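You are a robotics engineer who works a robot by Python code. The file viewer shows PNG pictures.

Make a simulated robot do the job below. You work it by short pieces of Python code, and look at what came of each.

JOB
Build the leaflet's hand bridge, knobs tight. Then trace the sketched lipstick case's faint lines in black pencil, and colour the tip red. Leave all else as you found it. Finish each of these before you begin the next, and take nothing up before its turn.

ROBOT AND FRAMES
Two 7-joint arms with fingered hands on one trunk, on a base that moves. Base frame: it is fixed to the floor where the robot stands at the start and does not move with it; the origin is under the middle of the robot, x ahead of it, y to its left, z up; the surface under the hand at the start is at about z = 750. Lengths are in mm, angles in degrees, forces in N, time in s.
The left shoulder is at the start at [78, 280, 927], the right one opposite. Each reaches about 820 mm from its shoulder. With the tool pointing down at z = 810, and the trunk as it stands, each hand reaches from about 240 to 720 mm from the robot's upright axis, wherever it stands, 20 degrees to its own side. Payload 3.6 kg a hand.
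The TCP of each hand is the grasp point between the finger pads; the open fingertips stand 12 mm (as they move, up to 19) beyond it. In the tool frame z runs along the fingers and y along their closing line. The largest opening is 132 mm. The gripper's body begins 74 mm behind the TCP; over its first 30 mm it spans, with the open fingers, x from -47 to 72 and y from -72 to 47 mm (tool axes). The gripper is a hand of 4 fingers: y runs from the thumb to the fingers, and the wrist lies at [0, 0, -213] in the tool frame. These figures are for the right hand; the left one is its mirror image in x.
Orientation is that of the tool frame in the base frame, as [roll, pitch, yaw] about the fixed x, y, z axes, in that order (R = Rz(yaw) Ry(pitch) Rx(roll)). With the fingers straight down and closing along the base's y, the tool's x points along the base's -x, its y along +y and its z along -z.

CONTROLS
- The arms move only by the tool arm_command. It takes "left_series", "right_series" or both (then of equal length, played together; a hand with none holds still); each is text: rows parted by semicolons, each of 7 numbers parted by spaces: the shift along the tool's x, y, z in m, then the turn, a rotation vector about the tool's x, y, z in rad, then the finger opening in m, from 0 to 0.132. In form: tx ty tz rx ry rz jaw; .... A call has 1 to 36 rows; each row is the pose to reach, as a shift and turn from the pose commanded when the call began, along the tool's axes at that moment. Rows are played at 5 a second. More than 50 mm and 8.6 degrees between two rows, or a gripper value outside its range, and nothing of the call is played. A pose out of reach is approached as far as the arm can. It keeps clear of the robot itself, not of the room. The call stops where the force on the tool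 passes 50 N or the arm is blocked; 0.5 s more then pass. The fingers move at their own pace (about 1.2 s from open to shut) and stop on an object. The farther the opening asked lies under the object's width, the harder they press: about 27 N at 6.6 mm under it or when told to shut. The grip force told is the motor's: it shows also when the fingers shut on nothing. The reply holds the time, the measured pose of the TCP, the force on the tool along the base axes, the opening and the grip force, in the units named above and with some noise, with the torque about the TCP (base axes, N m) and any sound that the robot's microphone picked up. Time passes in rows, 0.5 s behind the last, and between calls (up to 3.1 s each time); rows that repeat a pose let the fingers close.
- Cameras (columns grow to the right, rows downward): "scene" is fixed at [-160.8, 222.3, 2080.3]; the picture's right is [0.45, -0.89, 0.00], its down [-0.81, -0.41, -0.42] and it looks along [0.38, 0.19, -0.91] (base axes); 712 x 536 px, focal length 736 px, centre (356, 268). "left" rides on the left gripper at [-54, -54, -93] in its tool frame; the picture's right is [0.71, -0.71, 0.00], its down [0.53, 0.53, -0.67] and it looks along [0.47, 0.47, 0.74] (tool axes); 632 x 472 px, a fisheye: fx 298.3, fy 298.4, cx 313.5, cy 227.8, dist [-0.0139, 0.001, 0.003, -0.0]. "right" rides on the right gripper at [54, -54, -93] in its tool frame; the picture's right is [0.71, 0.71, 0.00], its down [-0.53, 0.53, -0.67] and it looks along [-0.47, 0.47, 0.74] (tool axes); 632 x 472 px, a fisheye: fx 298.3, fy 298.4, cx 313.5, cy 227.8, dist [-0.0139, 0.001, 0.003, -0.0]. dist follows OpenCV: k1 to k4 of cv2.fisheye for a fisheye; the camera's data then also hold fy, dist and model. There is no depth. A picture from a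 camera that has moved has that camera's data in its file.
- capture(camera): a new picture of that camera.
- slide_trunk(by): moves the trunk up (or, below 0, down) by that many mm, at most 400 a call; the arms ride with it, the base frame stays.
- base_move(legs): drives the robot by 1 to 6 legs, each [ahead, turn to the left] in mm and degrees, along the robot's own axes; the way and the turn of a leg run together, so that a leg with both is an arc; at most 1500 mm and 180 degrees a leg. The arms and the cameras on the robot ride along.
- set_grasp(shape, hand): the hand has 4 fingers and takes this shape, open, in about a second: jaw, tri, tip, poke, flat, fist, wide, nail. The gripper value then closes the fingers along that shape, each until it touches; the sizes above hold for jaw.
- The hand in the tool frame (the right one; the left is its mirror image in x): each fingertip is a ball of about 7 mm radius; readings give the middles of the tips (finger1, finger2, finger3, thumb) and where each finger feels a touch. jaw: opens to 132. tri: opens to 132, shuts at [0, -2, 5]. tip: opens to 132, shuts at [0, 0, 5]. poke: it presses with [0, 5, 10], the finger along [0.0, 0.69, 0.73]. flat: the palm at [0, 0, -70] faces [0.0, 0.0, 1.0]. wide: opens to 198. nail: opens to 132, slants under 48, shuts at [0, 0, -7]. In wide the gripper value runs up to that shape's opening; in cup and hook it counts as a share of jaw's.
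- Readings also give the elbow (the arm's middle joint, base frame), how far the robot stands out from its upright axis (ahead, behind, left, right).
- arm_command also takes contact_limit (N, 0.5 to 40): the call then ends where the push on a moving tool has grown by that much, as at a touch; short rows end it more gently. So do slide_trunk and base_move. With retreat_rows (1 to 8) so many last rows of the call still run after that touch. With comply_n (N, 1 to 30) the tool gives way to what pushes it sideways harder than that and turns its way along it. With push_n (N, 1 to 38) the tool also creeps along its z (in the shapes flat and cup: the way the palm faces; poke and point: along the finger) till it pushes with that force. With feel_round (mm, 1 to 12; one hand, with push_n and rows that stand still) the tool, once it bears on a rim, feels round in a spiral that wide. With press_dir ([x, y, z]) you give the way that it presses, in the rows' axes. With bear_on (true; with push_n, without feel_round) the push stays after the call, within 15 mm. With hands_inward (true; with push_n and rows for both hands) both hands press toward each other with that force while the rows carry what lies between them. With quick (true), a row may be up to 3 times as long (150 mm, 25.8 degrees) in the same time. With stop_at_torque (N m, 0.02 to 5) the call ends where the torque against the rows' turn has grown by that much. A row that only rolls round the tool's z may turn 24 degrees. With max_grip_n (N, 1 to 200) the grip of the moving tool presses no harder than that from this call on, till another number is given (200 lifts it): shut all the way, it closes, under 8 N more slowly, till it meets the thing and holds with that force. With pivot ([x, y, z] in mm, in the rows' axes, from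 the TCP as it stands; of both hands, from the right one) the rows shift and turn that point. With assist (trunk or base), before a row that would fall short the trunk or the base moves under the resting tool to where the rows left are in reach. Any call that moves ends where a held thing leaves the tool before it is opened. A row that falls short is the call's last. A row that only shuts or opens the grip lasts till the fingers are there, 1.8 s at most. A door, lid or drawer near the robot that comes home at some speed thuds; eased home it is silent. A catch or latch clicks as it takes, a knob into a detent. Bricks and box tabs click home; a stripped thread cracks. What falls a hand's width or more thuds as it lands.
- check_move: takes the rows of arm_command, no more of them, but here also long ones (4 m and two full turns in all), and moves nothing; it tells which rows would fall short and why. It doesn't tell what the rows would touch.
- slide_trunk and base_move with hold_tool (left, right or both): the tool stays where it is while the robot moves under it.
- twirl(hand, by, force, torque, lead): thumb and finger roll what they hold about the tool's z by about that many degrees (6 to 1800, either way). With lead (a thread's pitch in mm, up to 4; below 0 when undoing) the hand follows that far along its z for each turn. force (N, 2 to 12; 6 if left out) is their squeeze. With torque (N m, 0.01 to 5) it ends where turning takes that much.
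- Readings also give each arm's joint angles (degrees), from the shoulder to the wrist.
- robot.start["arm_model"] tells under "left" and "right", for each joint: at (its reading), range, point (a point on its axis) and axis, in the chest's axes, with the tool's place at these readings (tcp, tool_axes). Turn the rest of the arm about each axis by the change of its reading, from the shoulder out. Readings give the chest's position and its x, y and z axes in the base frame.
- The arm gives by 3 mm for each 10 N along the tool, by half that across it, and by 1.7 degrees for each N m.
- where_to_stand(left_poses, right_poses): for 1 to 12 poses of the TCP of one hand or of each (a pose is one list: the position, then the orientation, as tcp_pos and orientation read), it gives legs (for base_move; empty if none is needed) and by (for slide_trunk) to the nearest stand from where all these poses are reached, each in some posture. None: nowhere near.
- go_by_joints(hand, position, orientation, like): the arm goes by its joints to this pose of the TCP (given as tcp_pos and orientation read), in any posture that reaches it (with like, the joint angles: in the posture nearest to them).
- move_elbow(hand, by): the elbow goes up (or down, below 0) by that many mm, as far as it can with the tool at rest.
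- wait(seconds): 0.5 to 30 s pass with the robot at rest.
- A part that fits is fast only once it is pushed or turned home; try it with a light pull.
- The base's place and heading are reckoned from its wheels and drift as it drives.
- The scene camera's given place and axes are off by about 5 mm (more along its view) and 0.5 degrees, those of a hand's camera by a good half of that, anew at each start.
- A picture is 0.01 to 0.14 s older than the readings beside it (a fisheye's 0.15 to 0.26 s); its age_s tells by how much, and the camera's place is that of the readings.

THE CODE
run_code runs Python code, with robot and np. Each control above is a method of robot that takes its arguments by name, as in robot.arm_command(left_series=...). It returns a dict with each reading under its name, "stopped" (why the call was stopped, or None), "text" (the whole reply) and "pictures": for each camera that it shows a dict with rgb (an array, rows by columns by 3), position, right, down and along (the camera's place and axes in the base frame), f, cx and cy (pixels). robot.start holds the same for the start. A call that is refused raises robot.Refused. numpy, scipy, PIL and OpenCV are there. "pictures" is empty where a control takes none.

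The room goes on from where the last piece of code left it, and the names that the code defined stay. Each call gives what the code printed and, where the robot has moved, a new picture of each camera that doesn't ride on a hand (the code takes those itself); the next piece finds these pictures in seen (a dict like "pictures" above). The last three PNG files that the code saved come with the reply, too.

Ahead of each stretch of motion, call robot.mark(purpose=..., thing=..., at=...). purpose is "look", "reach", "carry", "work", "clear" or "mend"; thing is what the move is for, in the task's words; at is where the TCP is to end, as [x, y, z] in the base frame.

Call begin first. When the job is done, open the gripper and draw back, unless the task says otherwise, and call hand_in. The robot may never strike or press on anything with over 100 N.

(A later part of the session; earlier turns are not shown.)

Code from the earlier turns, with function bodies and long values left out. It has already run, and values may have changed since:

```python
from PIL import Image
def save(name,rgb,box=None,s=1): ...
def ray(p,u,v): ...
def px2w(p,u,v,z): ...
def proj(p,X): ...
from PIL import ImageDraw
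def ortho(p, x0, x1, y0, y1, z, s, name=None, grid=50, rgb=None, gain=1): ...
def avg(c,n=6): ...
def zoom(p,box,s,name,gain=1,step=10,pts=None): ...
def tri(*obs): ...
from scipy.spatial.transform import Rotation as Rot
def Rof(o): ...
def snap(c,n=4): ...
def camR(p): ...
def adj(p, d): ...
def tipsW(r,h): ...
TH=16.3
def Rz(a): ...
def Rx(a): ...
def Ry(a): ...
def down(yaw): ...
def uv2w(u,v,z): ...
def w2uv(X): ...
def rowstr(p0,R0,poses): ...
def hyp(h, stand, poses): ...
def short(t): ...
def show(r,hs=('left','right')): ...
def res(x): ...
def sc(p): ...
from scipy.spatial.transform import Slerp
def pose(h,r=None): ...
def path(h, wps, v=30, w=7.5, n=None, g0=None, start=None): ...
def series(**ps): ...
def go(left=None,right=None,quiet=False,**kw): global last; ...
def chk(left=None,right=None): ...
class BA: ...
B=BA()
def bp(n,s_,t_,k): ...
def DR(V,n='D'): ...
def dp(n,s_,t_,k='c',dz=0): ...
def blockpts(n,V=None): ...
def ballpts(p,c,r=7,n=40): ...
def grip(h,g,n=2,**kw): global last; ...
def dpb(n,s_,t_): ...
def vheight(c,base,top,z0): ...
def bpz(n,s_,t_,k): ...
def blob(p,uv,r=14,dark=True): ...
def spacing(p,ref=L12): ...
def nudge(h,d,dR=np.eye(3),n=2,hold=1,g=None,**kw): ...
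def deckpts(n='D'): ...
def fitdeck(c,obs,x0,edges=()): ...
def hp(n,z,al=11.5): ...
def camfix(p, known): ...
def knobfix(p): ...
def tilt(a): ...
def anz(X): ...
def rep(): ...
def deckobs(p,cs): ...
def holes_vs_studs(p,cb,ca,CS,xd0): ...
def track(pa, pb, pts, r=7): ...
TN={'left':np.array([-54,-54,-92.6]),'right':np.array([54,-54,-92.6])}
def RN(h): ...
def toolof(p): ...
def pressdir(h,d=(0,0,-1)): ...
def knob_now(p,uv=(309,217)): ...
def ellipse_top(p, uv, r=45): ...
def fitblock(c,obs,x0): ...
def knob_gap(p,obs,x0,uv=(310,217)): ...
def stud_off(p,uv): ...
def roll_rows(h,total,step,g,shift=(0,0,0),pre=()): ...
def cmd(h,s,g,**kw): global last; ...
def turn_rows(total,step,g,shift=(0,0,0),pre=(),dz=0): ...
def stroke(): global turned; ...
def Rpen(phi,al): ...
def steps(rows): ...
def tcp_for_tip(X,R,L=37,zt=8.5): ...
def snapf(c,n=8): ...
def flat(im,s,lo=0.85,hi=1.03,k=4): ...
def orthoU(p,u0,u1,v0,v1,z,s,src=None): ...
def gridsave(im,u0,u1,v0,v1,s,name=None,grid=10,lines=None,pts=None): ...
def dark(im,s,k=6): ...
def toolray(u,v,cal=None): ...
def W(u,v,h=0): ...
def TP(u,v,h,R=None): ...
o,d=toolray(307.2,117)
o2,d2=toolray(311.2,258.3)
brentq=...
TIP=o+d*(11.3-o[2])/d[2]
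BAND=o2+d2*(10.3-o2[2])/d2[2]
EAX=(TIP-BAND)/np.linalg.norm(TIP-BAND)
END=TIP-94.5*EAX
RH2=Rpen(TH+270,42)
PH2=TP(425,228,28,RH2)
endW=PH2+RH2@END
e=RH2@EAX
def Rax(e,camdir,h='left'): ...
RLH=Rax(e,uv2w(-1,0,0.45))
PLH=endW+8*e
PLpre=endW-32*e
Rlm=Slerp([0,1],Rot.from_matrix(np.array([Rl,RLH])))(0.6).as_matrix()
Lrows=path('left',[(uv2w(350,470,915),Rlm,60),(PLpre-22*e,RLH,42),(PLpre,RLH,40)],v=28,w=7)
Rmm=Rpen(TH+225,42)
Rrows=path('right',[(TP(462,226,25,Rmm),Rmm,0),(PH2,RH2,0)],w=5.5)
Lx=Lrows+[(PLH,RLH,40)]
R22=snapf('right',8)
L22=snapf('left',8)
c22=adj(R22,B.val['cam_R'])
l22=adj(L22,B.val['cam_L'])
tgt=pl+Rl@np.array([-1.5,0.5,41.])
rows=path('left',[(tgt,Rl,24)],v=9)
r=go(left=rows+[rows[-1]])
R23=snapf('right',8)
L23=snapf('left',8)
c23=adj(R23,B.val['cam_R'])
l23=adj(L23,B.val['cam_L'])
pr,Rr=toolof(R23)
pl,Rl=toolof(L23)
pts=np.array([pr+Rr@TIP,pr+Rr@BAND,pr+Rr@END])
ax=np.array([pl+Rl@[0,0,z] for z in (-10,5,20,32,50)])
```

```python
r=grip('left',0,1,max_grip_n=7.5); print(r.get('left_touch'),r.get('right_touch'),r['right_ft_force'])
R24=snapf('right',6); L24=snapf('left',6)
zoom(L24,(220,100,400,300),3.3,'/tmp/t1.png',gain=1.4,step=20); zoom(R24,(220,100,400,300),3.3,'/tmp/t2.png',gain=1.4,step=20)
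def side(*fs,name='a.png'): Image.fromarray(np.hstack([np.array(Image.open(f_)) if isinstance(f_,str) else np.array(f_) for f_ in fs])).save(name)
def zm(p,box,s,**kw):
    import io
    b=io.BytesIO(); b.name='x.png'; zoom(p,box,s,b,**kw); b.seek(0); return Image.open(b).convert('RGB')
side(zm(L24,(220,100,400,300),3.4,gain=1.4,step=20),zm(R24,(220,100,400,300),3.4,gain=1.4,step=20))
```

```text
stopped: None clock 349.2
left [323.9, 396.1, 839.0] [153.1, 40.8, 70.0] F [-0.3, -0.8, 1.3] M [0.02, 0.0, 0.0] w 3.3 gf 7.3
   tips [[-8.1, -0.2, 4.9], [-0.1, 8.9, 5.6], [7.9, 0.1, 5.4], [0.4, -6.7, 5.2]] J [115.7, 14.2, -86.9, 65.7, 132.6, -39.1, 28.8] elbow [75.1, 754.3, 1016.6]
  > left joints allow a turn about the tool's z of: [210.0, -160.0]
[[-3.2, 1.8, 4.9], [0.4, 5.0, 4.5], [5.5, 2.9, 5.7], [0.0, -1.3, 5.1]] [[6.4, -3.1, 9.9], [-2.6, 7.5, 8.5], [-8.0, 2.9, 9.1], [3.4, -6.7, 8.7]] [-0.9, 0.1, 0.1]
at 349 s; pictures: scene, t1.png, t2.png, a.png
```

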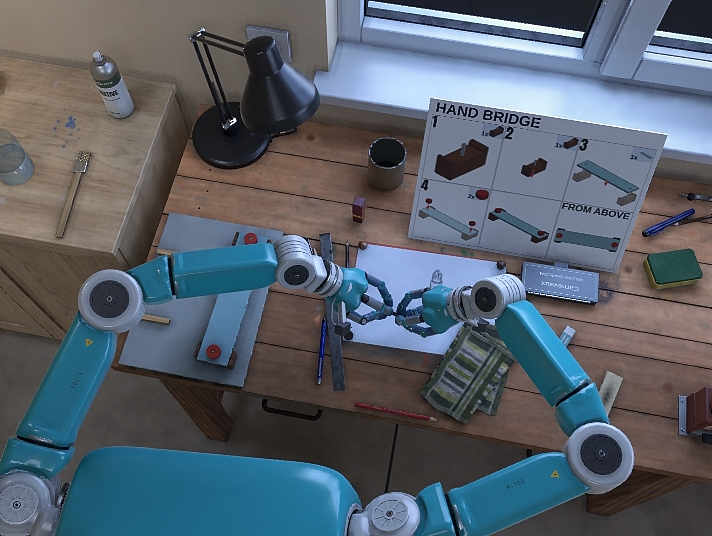

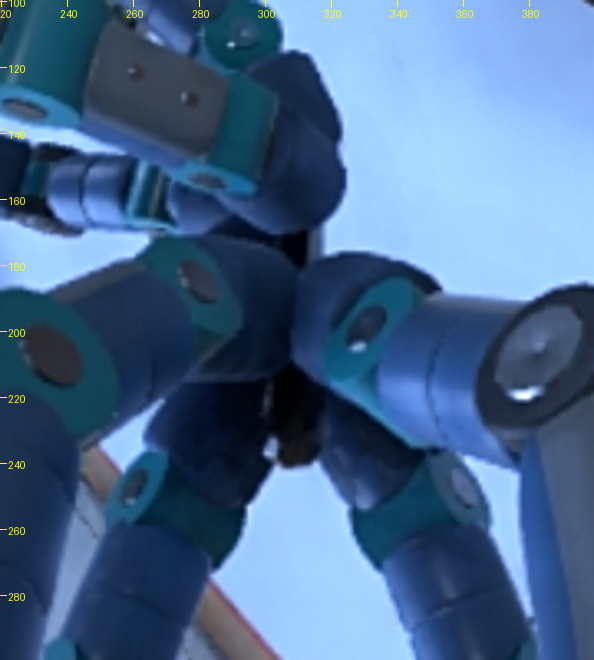

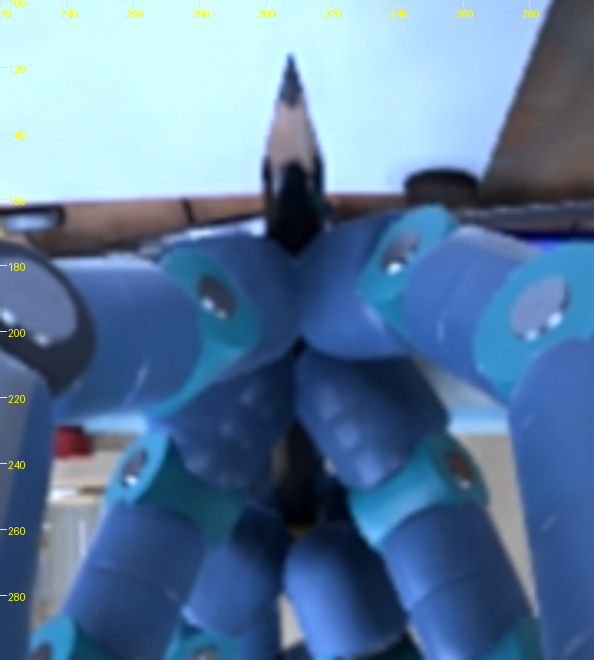

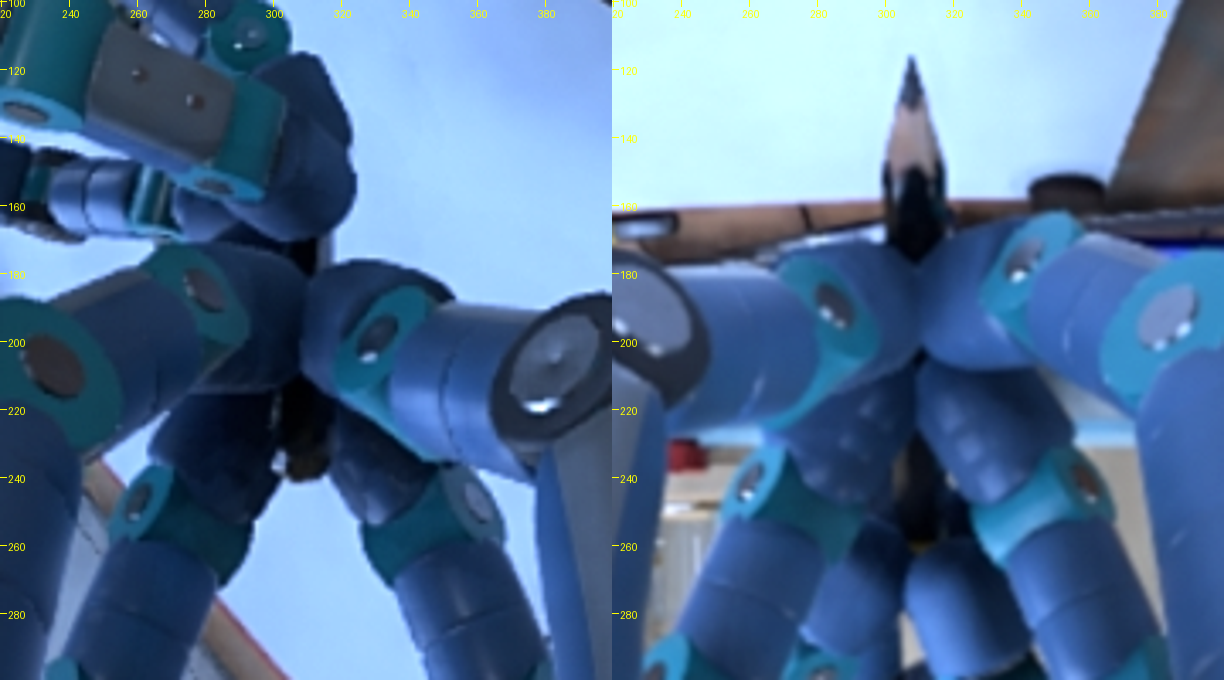

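```python
pr,Rr=pose('right'); tgt=pr+Rr@(np.array([0,0,6.8])+2.5*np.array([1,-1,0])/2**.5)
robot.mark(purpose='mend',thing='grip on the black pencil (right hand takes it deeper)',at=tgt.round(1).tolist())
rows=[(pr,Rr,24)]*2+[(pr+(tgt-pr)*k,Rr,24) for k in (.3,.7,1,1)]
r=go(right=rows); print(r.get('left_touch'),r.get('right_touch'))
R25=snapf('right',6); L25=snapf('left',6)
c25=adj(R25,B.val['cam_R']); l25=adj(L25,B.val['cam_L'])
side(zm(L25,(250,90,370,300),5,gain=1.5,step=10),zm(R25,(250,90,370,300),5,gain=1.5,step=10))
```

```text
stopped: None clock 351.4
right [335.6, 360.8, 807.5] [147.3, 28.3, -127.2] F [0.4, -0.3, -0.6] M [-0.02, 0.03, 0.0] w 25.2 gf 0.0
   tips [[17.5, -0.3, 4.8], [0.3, 18.9, 4.6], [-17.8, 0.7, 4.9], [0.6, -19.0, 4.7]] J [72.5, 88.9, -58.8, 107.2, 132.0, -61.2, -103.4] elbow [201.7, -5.9, 977.2]
  > right joints allow a turn about the tool's z of: [290.0, -70.0]
[[-2.7, 0.4, 5.2], [0.0, 5.6, 4.5], [4.8, 1.7, 5.2], [-0.4, -2.5, 5.1]] None
at 351 s; pictures: scene, a.png
```

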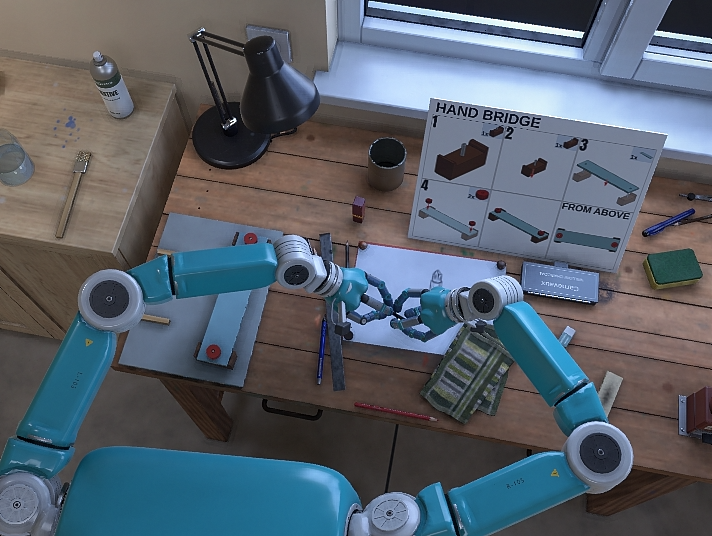

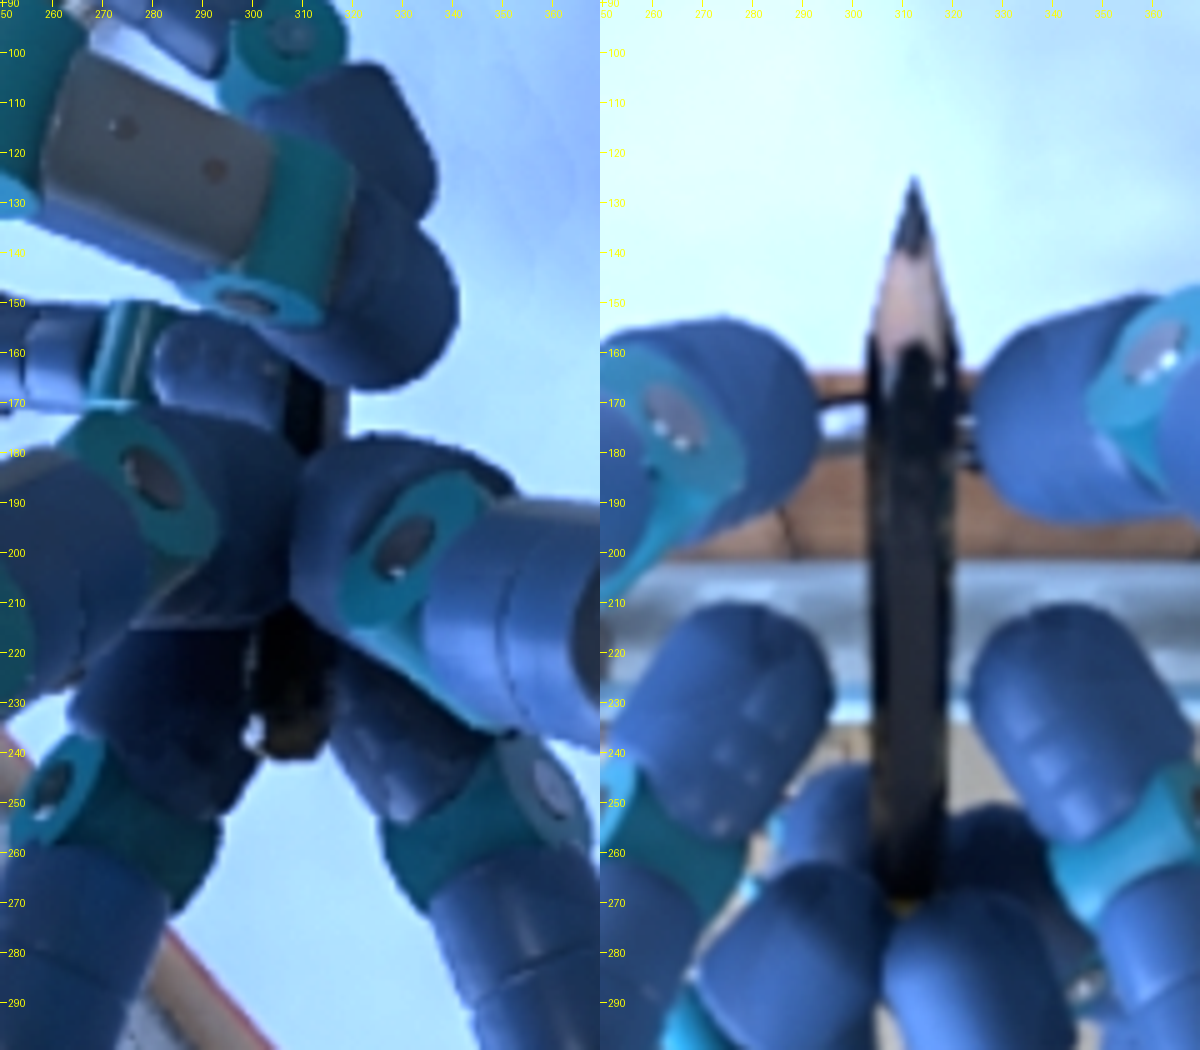

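```python
def axis2(cA,pA,cB,pB):
    nA=np.cross(ray(cA,*pA[0]),ray(cA,*pA[1])); nB=np.cross(ray(cB,*pB[0]),ray(cB,*pB[1]))
    return [np.array(cB['position'])+ray(cB,*q)*((np.array(cA['position'])-np.array(cB['position']))@nA)/(ray(cB,*q)@nA) for q in pB]
pr,Rr=toolof(R25)
A_=axis2(l25,[(312.5,170),(307,235)],c25,[(312.3,124.8),(310.8,266)])
for X in A_:
    t=Rr.T@(X-pr); print(t.round(1),'along',round((t[0]-t[1])/2**.5,1),'lat',round((t[0]+t[1])/2**.5,1))
print(np.linalg.norm(A_[0]-A_[1]))
pl,Rl=toolof(L25); print([(Rl.T@(X-pl)).round(1) for X in A_])
```

```text
[ 27.2 -25.1   6.9] along 36.9 lat 1.5
[-25.8  27.    4. ] along -37.3 lat 0.8
74.30919806011319
[array([ 2.9, -1.6, 87. ]), array([ 1.7,  1.3, 12.7])]
at 351 s; pictures: none, as the robot has not moved
```

```python
pr,Rr=pose('right'); tgt=pr+Rr@(np.array([0,0,1.2])+1.1*np.array([1,1,0])/2**.5)
r=go(right=[(tgt,Rr,24),(tgt,Rr,24),(tgt,Rr,0),(tgt,Rr,0),(tgt,Rr,0),(tgt,Rr,0)],max_grip_n=7.5); print(r.get('left_touch'),r.get('right_touch'))
R26=snapf('right',6); L26=snapf('left',6)
side(zm(L26,(250,90,370,300),5,gain=1.5,step=10),zm(R26,(250,90,370,300),5,gain=1.5,step=10))
```

```text
stopped: None clock 353.5
right [336.2, 360.6, 806.9] [147.4, 28.2, -127.2] F [0.6, 0.2, -1.9] M [0.0, -0.02, 0.0] w 7.3 gf 0.6
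   tips [[9.3, 0.1, 3.9], [0.4, 7.8, 4.0], [-8.7, 0.2, 5.2], [-0.3, -9.2, 4.6]] J [72.5, 88.8, -58.8, 107.4, 131.8, -60.9, -103.1] elbow [199.1, -6.6, 980.2]
  > right joints allow a turn about the tool's z of: [290.0, -70.0]
[[-3.1, 0.4, 5.5], [-0.2, 5.3, 4.6], [5.4, 2.2, 3.9], [0.2, -2.9, 5.5]] [None, [0.4, 6.1, 1.6], [-5.6, 1.6, 1.1], None]
at 354 s; pictures: scene, a.png
```

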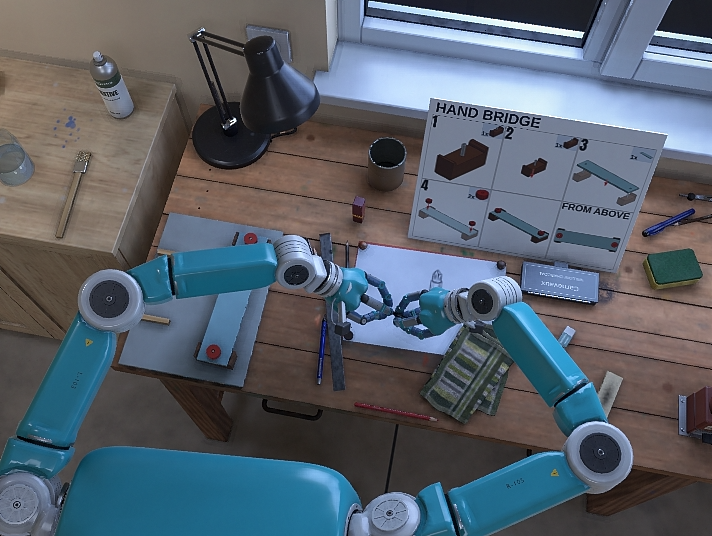

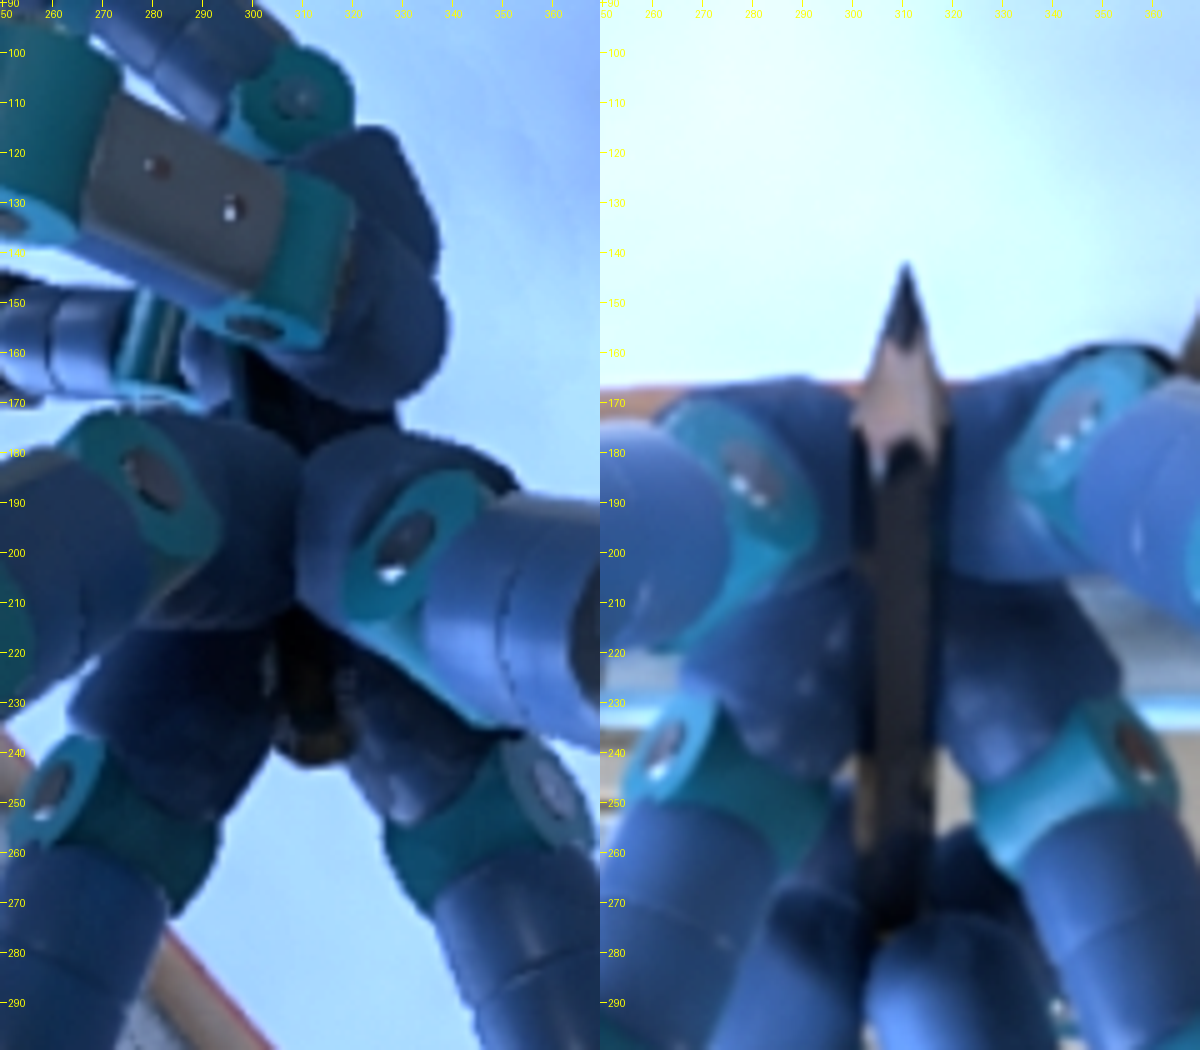

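```python
def tipsAt(p,d): 
    p0,R0=toolof(p); return p0+np.array([[d,0,4.8],[0,d,4.8],[-d,0,4.8],[0,-d,4.8]])@R0.T
def circles(im,c,X,box,s,r=7):
    dr=ImageDraw.Draw(im)
    for x in X:
        q=proj(c,x); rr=r/np.linalg.norm(x-c['position'])*298*s; a=(q[0]-box[0]+.5)*s; b=(q[1]-box[1]+.5)*s
        dr.ellipse([a-rr,b-rr,a+rr,b+rr],outline=(0,255,0))
    return im
box=(255,85,375,265)
c26=adj(R26,B.val['cam_R']); l26=adj(L26,B.val['cam_L'])
side(circles(zm(L23,box,3.5,gain=1.8),l23,tipsAt(R23,8.9),box,3.5),circles(zm(L25,box,3.5,gain=1.8),l25,tipsAt(R25,18.3),box,3.5),circles(zm(L26,box,3.5,gain=1.8),l26,tipsAt(R26,8.8),box,3.5))
for Rp,Lp in ((R23,L23),(R25,L25),(R26,L26)):
    pr,Rr=toolof(Rp); pl,Rl=toolof(Lp); t=Rr.T@(pl+Rl@[0,1.2,5]-pr); print('left throat in right frame',round((t[0]-t[1])/2**.5,1),round((t[0]+t[1])/2**.5,1),t[2].round(1))
# tip from its ray and its known distance from the left throat
for Rp,Lp,c,q in ((R24,L24,adj(R24,B.val['cam_R']),(307.5,116)),(R25,L25,c25,(312.3,124.8)),(R26,L26,c26,(311,142))):
    pr,Rr=toolof(Rp); pl,Rl=toolof(Lp); th=pl+Rl@[0,1.2,5]; o=np.array(c['position']); d=ray(c,*q)
    for Lk in (80.5,81.5,82.5):
        s_=brentq(lambda s_:np.linalg.norm(o+s_*d-th)-Lk,70,135); t=Rr.T@(o+s_*d-pr); print(Lk,round((t[0]-t[1])/2**.5,1),t[2].round(1),end=' | ')
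    print()
```

```text
left throat in right frame -43.2 0.3 9.5
left throat in right frame -45.1 1.8 2.6
left throat in right frame -44.4 0.7 0.3
80.5 37.3 15.3 | 81.5 38.5 12.1 | 82.5 39.6 9.2 | 
80.5 34.9 11.9 | 81.5 36.2 8.6 | 82.5 37.4 5.8 | 
80.5 35.8 -5.8 | 81.5 36.7 -7.6 | 82.5 37.5 -9.3 |
at 354 s; pictures: a.png
```

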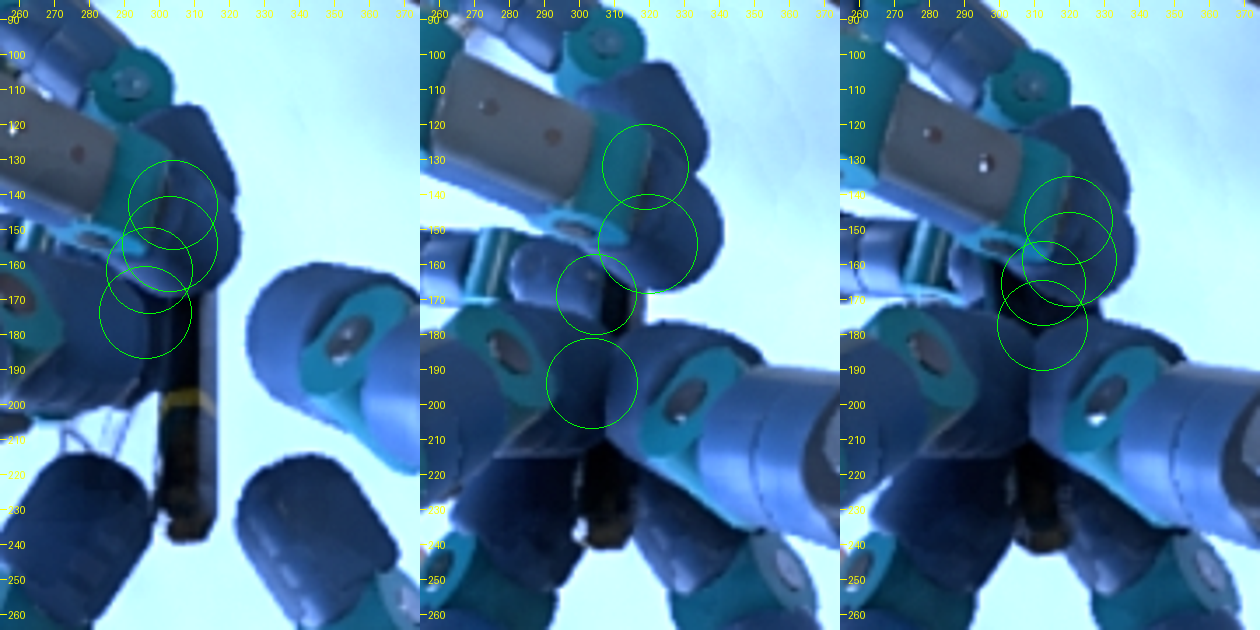

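```python
pr,Rr=pose('right'); tgt=pr+Rr@np.array([0,0,-3.5])
r=go(right=[(pr,Rr,24),(pr,Rr,24),(pr+(tgt-pr)*.6,Rr,24),(tgt,Rr,24)],max_grip_n=20)
r=grip('left',0,1,max_grip_n=24); print(r.get('left_touch'),r.get('right_touch'))
R27=snapf('right',6); L27=snapf('left',6)
c27=adj(R27,B.val['cam_R']); l27=adj(L27,B.val['cam_L'])
side(zm(L27,(250,90,370,300),5,gain=1.8,step=10),zm(R27,(250,90,370,300),5,gain=1.5,step=10))
```

```text
stopped: None clock 355.9
right [337.5, 360.0, 809.2] [147.3, 28.2, -127.2] F [-0.2, -0.1, 0.0] M [0.02, 0.0, -0.04] w 23.9 gf 0.0
   tips [[18.5, -0.3, 4.9], [0.2, 19.6, 4.9], [-19.2, 0.1, 5.1], [0.3, -19.3, 4.4]] J [72.6, 88.9, -58.6, 106.9, 132.1, -61.4, -103.3] elbow [199.3, -4.1, 977.4]
  > right joints allow a turn about the tool's z of: [290.0, -70.0]
stopped: None clock 356.6
left [324.1, 397.9, 840.3] [153.2, 40.8, 70.1] F [0.3, 0.0, -0.2] M [0.01, 0.0, -0.02] w 4.4 gf 24.0
   tips [[-5.3, 0.1, 3.2], [-0.1, 8.9, 5.6], [7.0, 0.1, 3.7], [-0.2, -4.8, 3.1]] J [115.7, 14.2, -86.9, 65.8, 132.7, -39.1, 28.8] elbow [75.1, 754.3, 1016.6]
  > left joints allow a turn about the tool's z of: [210.0, -160.0]
[[-3.1, 2.3, 4.3], [-0.4, 5.8, 4.2], [4.2, 1.5, 4.3], [0.6, -1.7, 4.0]] None
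at 357 s; pictures: scene, a.png
```

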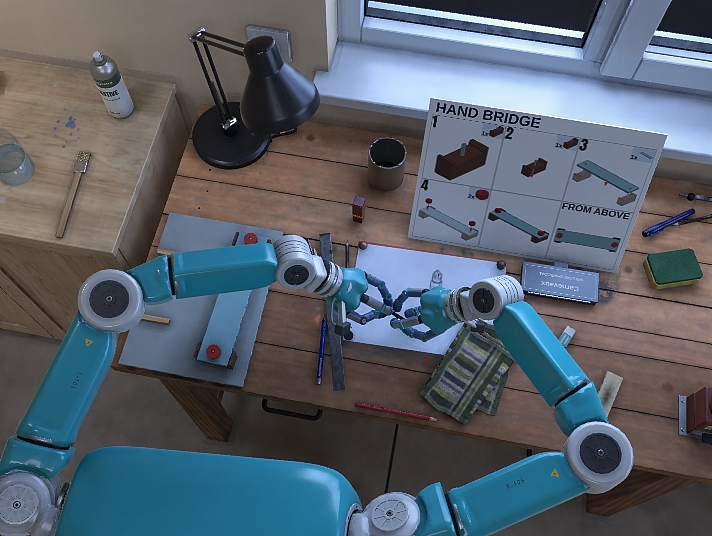

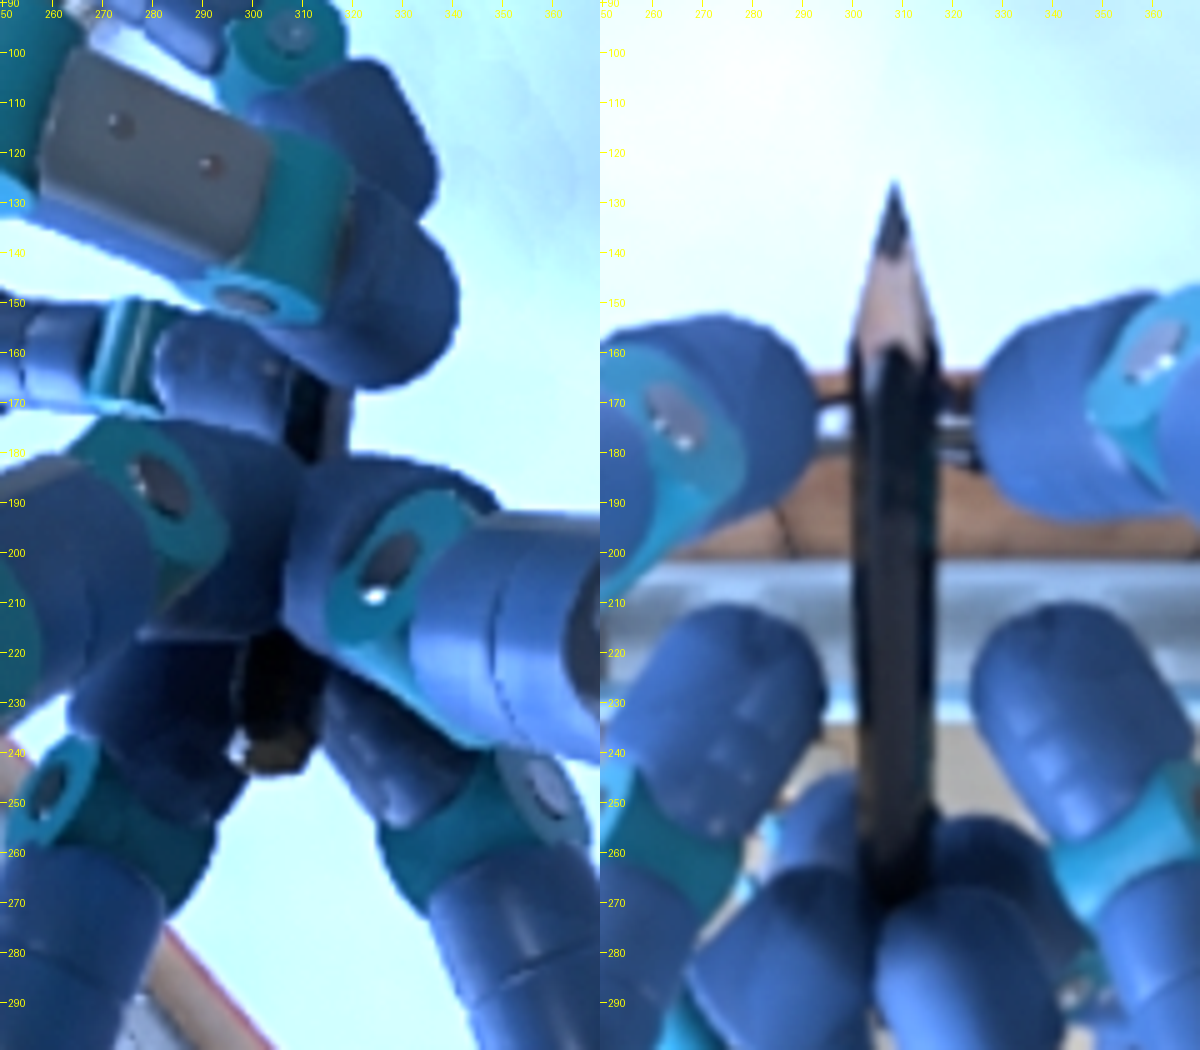

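```python
r=grip('right',0,1,max_grip_n=7.5); print(r.get('left_touch'),r.get('right_touch'))
R28=snapf('right',6); L28=snapf('left',6)
side(zm(L28,(250,90,370,300),5,gain=1.8,step=10),zm(R28,(250,90,370,300),5,gain=1.5,step=10))
```

```text
stopped: None clock 357.9
right [337.4, 360.1, 809.3] [147.3, 28.2, -127.2] F [0.3, 0.5, 0.9] M [-0.01, 0.02, 0.0] w 11.6 gf 4.9
   tips [[9.9, 0.2, 3.1], [-0.1, 10.7, 5.3], [-11.4, 0.1, 4.4], [0.1, -10.0, 3.9]] J [72.6, 88.9, -58.6, 107.0, 132.1, -61.4, -103.3] elbow [199.3, -4.1, 977.4]
  > right joints allow a turn about the tool's z of: [290.0, -70.0]
[[-1.6, 2.2, 3.8], [0.0, 7.0, 4.4], [4.7, 0.7, 4.1], [0.1, -0.6, 4.3]] [[6.8, -2.5, 6.1], [-3.1, 8.5, 7.5], [-9.0, 3.2, 6.9], [2.4, -6.5, 6.6]]
at 358 s; pictures: scene, a.png
```

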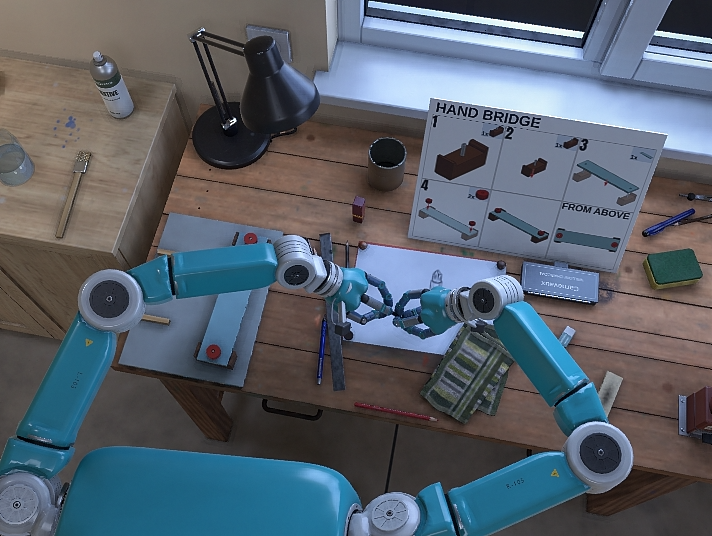

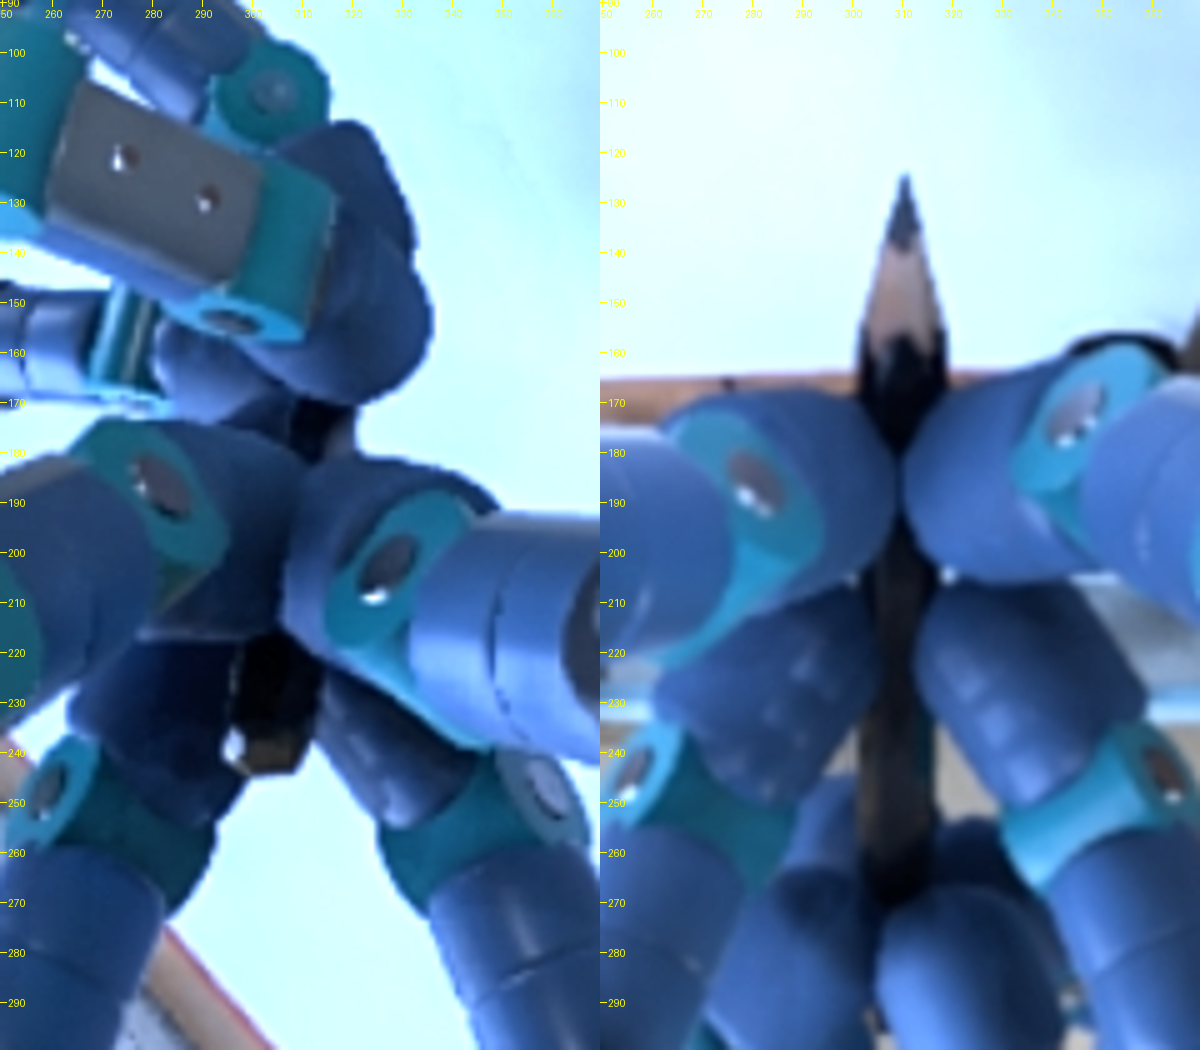

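```python
r=grip('right',0,5,max_grip_n=20); print(r.get('left_touch'),r.get('right_touch'))
R29=snapf('right',6); L29=snapf('left',6)
side(zm(L29,(250,90,370,300),5,gain=1.8,step=10),zm(R29,(250,90,370,300),5,gain=1.5,step=10))
```

```text
stopped: None clock 359.4
right [337.4, 359.9, 809.4] [147.2, 28.4, -127.2] F [1.0, -0.5, 0.5] M [-0.02, 0.02, -0.01] w 11.5 gf 5.2
   tips [[9.9, 0.2, 3.1], [0.0, 11.3, 4.0], [-11.4, -0.4, 4.7], [0.1, -10.0, 3.9]] J [72.6, 88.9, -58.6, 107.0, 132.1, -61.4, -103.3] elbow [199.3, -4.1, 977.4]
  > right joints allow a turn about the tool's z of: [290.0, -70.0]
[[-2.4, 1.6, 3.3], [-0.3, 6.0, 4.6], [3.5, 0.9, 3.9], [-0.4, -1.2, 4.6]] [[7.3, -2.8, 7.1], [-2.9, 7.9, 6.8], [-9.5, 2.8, 7.2], [3.0, -7.5, 7.0]]
at 359 s; pictures: scene, a.png
```

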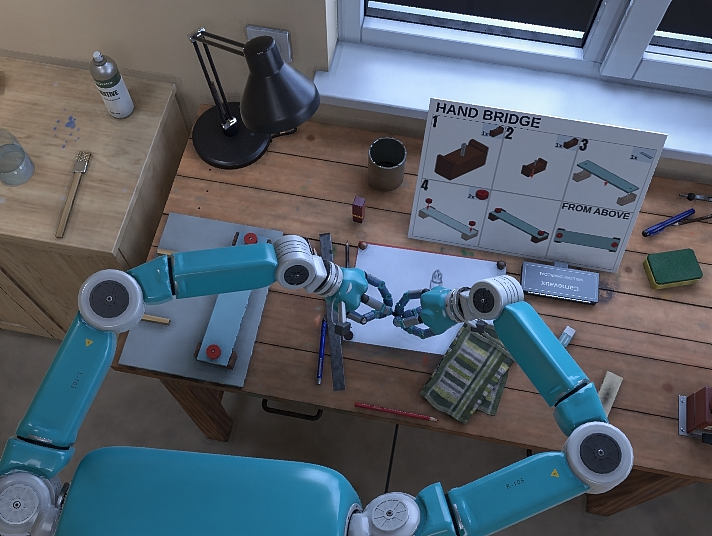

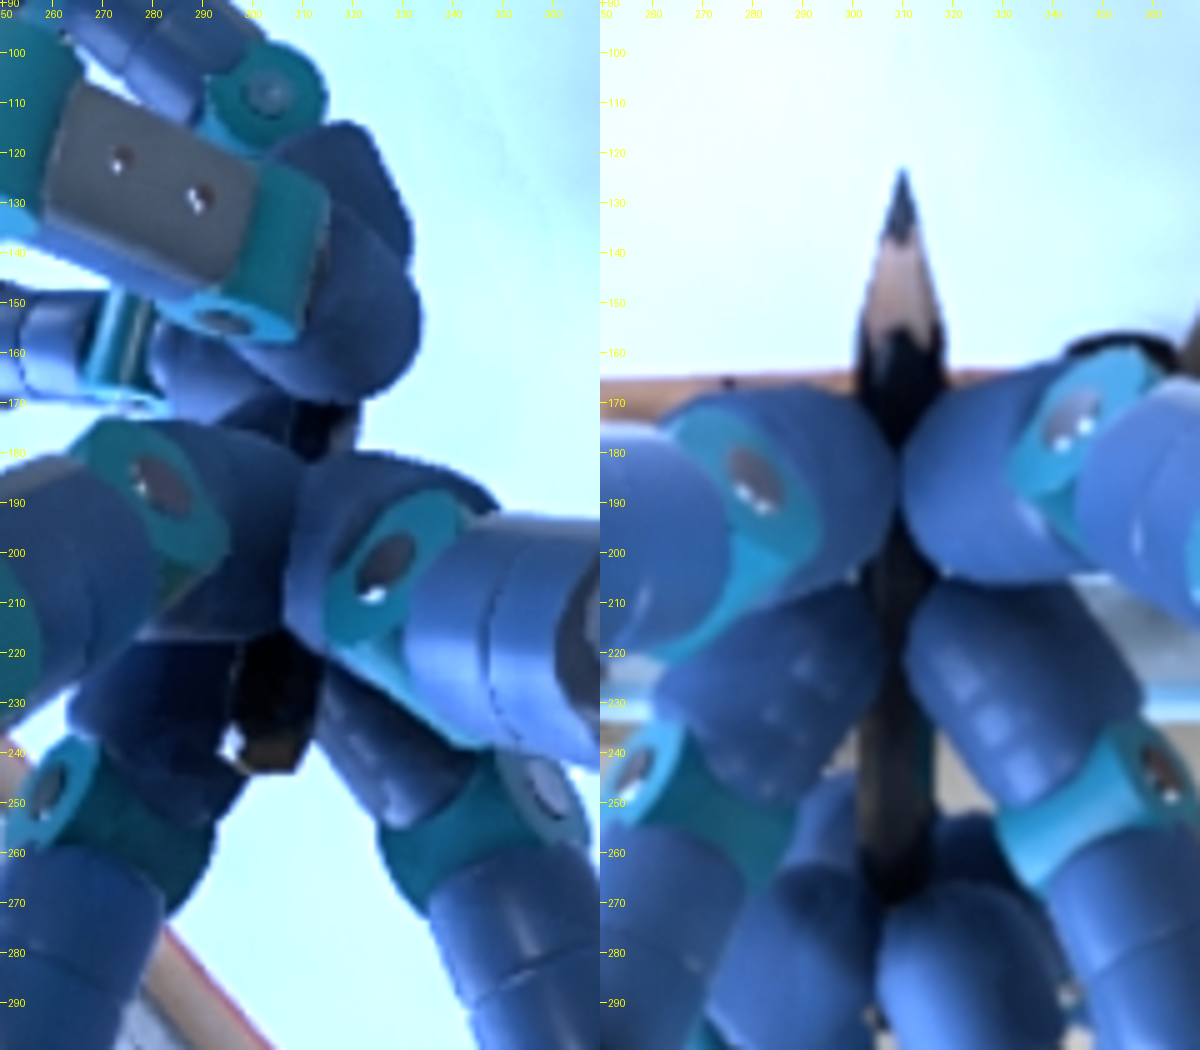

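```python
pl,Rl=pose('left'); tgt=pl+Rl@np.array([0,0,-38.])
robot.mark(purpose='clear',thing='rear end of the black pencil',at=tgt.round(1).tolist())
rows=[(pl,Rl,26)]*3+path('left',[(tgt,Rl,40)],g0=26,v=11)
r=go(left=rows); show(r,('right',)); print(r.get('right_touch'))
R30=snapf('right',6); L30=snapf('left',6)
side(zm(L30,(250,70,370,280),5,gain=1.8,step=10),zm(R30,(250,90,370,300),5,gain=1.5,step=10))
```

```text
stopped: None clock 362.2
left [315.8, 424.3, 865.3] [153.1, 40.8, 70.0] F [0.0, -0.4, -0.3] M [0.01, -0.01, -0.03] w 40.6 gf 0.0
   tips [[-26.0, -0.4, 4.9], [0.5, 25.8, 5.1], [26.2, -0.1, 4.7], [0.2, -26.2, 4.7]] J [116.9, 20.3, -85.7, 71.5, 132.5, -40.5, 30.3] elbow [68.2, 782.5, 1032.5]
  > left joints allow a turn about the tool's z of: [210.0, -160.0]
stopped: None clock 362.2
right [337.3, 360.0, 809.2] [147.2, 28.4, -127.2] F [-0.1, 0.3, -0.2] M [0.0, 0.0, 0.02] w 11.9 gf 4.8
   tips [[9.9, 0.2, 3.1], [0.0, 11.3, 4.0], [-9.4, -0.2, 3.8], [0.1, -10.0, 3.9]] J [72.6, 88.9, -58.6, 107.0, 132.1, -61.4, -103.3] elbow [199.3, -4.1, 977.4]
  > left joints allow a turn about the tool's z of: [210.0, -160.0]
[[7.4, -3.0, 6.9], [-3.4, 7.9, 6.6], [-7.5, 2.7, 6.8], [3.5, -7.0, 7.3]]
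at 362 s; pictures: scene, a.png
```

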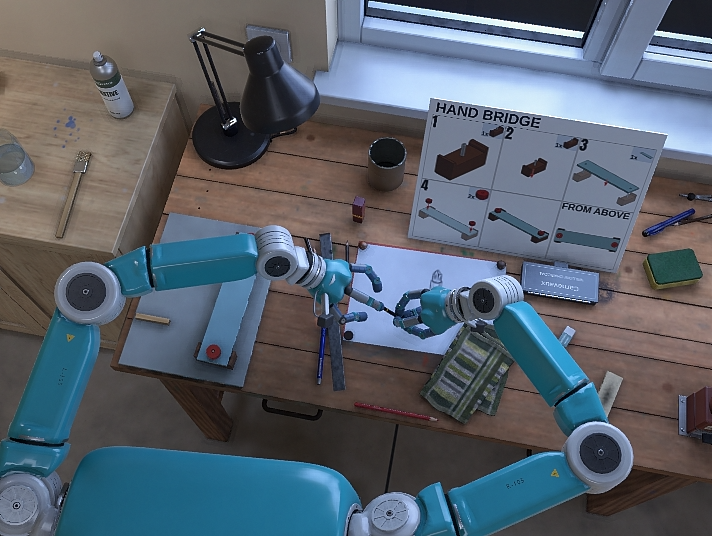

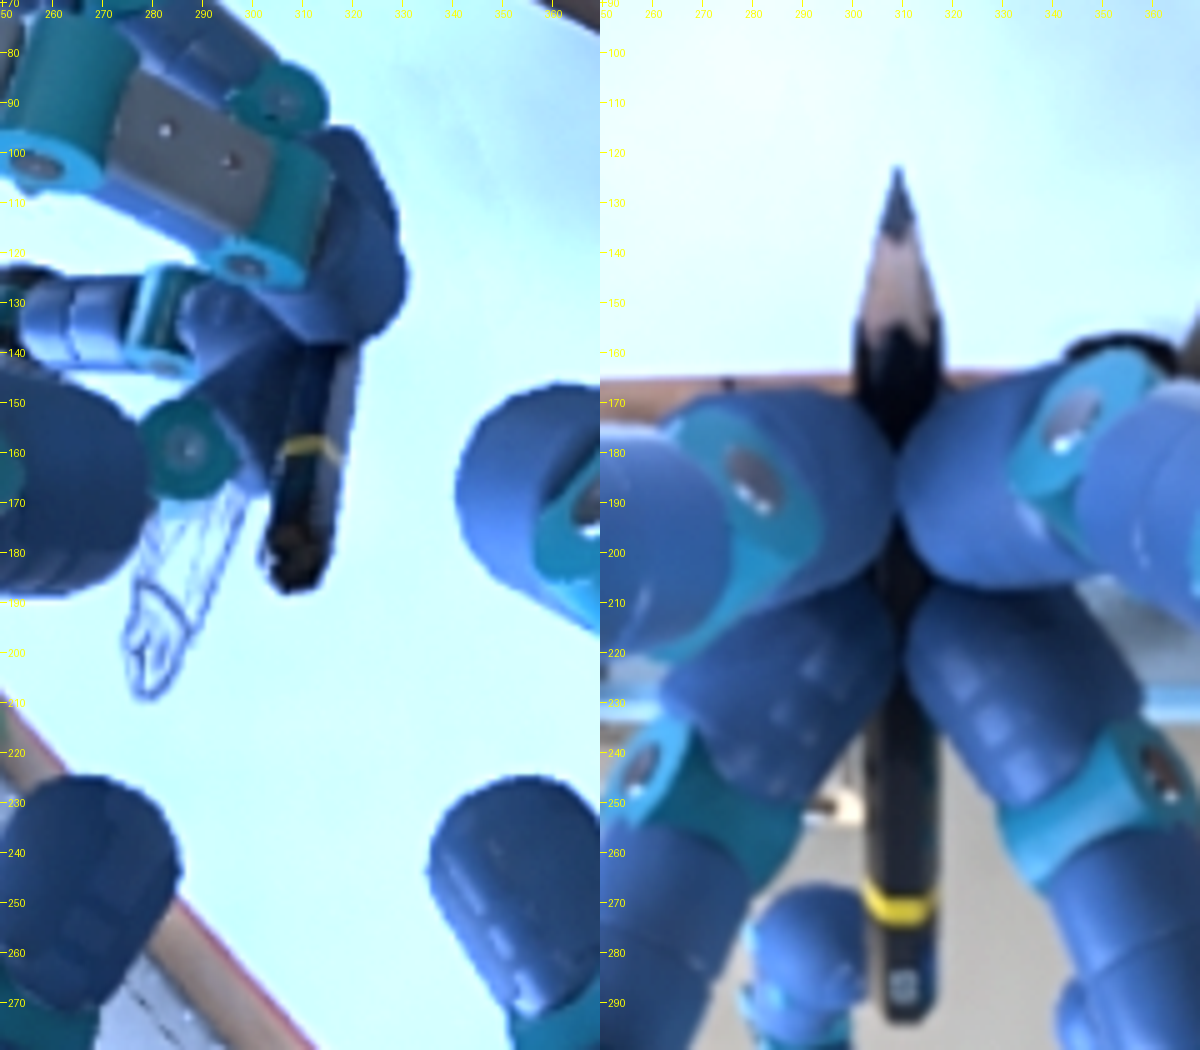

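```python
c30=adj(R30,B.val['cam_R']); l30=adj(L30,B.val['cam_L']); pr,Rr=toolof(R30)
A_=axis2(l30,[(315,142),(309,181)],c30,[(309,122.7),(309.7,268.3)])
for X in A_:
    t=Rr.T@(X-pr); print(t.round(1),'along',round((t[0]-t[1])/2**.5,1),'lat',round((t[0]+t[1])/2**.5,1))
print(np.linalg.norm(A_[0]-A_[1]))
o,d=toolray(309,122.7); TIP=o+d*(12-o[2])/d[2]; print(TIP)
ZP=750.0
RD=Rpen(TH+180,40)
Rmm=Rpen(TH+225,41)
Rrows=path('right',[(TP(462,224,25,Rmm),Rmm,0),(TP(487,219,10),RD,0)],w=6)
eL=uv2w(0,-np.cos(np.radians(48)),-np.sin(np.radians(48))); RLS=Rax(eL,[0,0,1.]); PLS=uv2w(458,318,ZP+28+8)
Lrows=path('left',[(uv2w(440,326,842),Slerp([0,1],Rot.from_matrix(np.array([pose('left')[1],RLS])))(0.5).as_matrix(),42),(PLS,RLS,44)],w=5,n=len(Rrows))
print(len(Lrows),steps(Lrows),steps(Rrows))
print(robot.check_move(**series(left=Lrows+[(PLS-[0,0,10],RLS,44)]*4,right=Rrows+[(TP(u,v,0),RD,0) for u,v in ((495,219),(432,219),(432,185),(560,210))]))['text'])
for (p,R,g),(q,Q,_) in list(zip(Lrows,Rrows))[::2]:
    T=p+np.array([[29,0,5],[0,29,5],[-29,0,5],[0,-29,5.]])@R.T; pe=np.array([q+Q@(TIP-k*94.5*EAX) for k in np.linspace(0,1,10)])
    print(round(np.linalg.norm(T[:,None]-pe[None],axis=2).min()),round(T[:,2].min()-ZP),end=' | ')
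```

```text
[ 25.8 -25.5  10.7] along 36.2 lat 0.2
[-28.6  28.8   5.2] along -40.6 lat 0.2
77.01453525027628
[ 25.41 -25.13  12.  ]
17 (np.float64(9.068473078642032), np.float64(4.630239005556201)) (np.float64(7.4812821428656155), np.float64(5.810366723698624))
every row is in reach
left fingertips at the last pose, as now bent (base frame): [[373.0, 422.0, 784.0], [365.0, 448.0, 760.0], [330.0, 438.0, 760.0], [337.0, 411.0, 784.0]]
right fingertips at the last pose, as now bent (base frame): [[492.0, 368.0, 774.0], [502.0, 372.0, 784.0], [506.0, 357.0, 784.0], [496.0, 354.0, 775.0]]
34 92 | 30 88 | 36 82 | 52 74 | 71 66 | 82 56 | 86 43 | 87 28 | 87 19 |
at 362 s; pictures: scene
```

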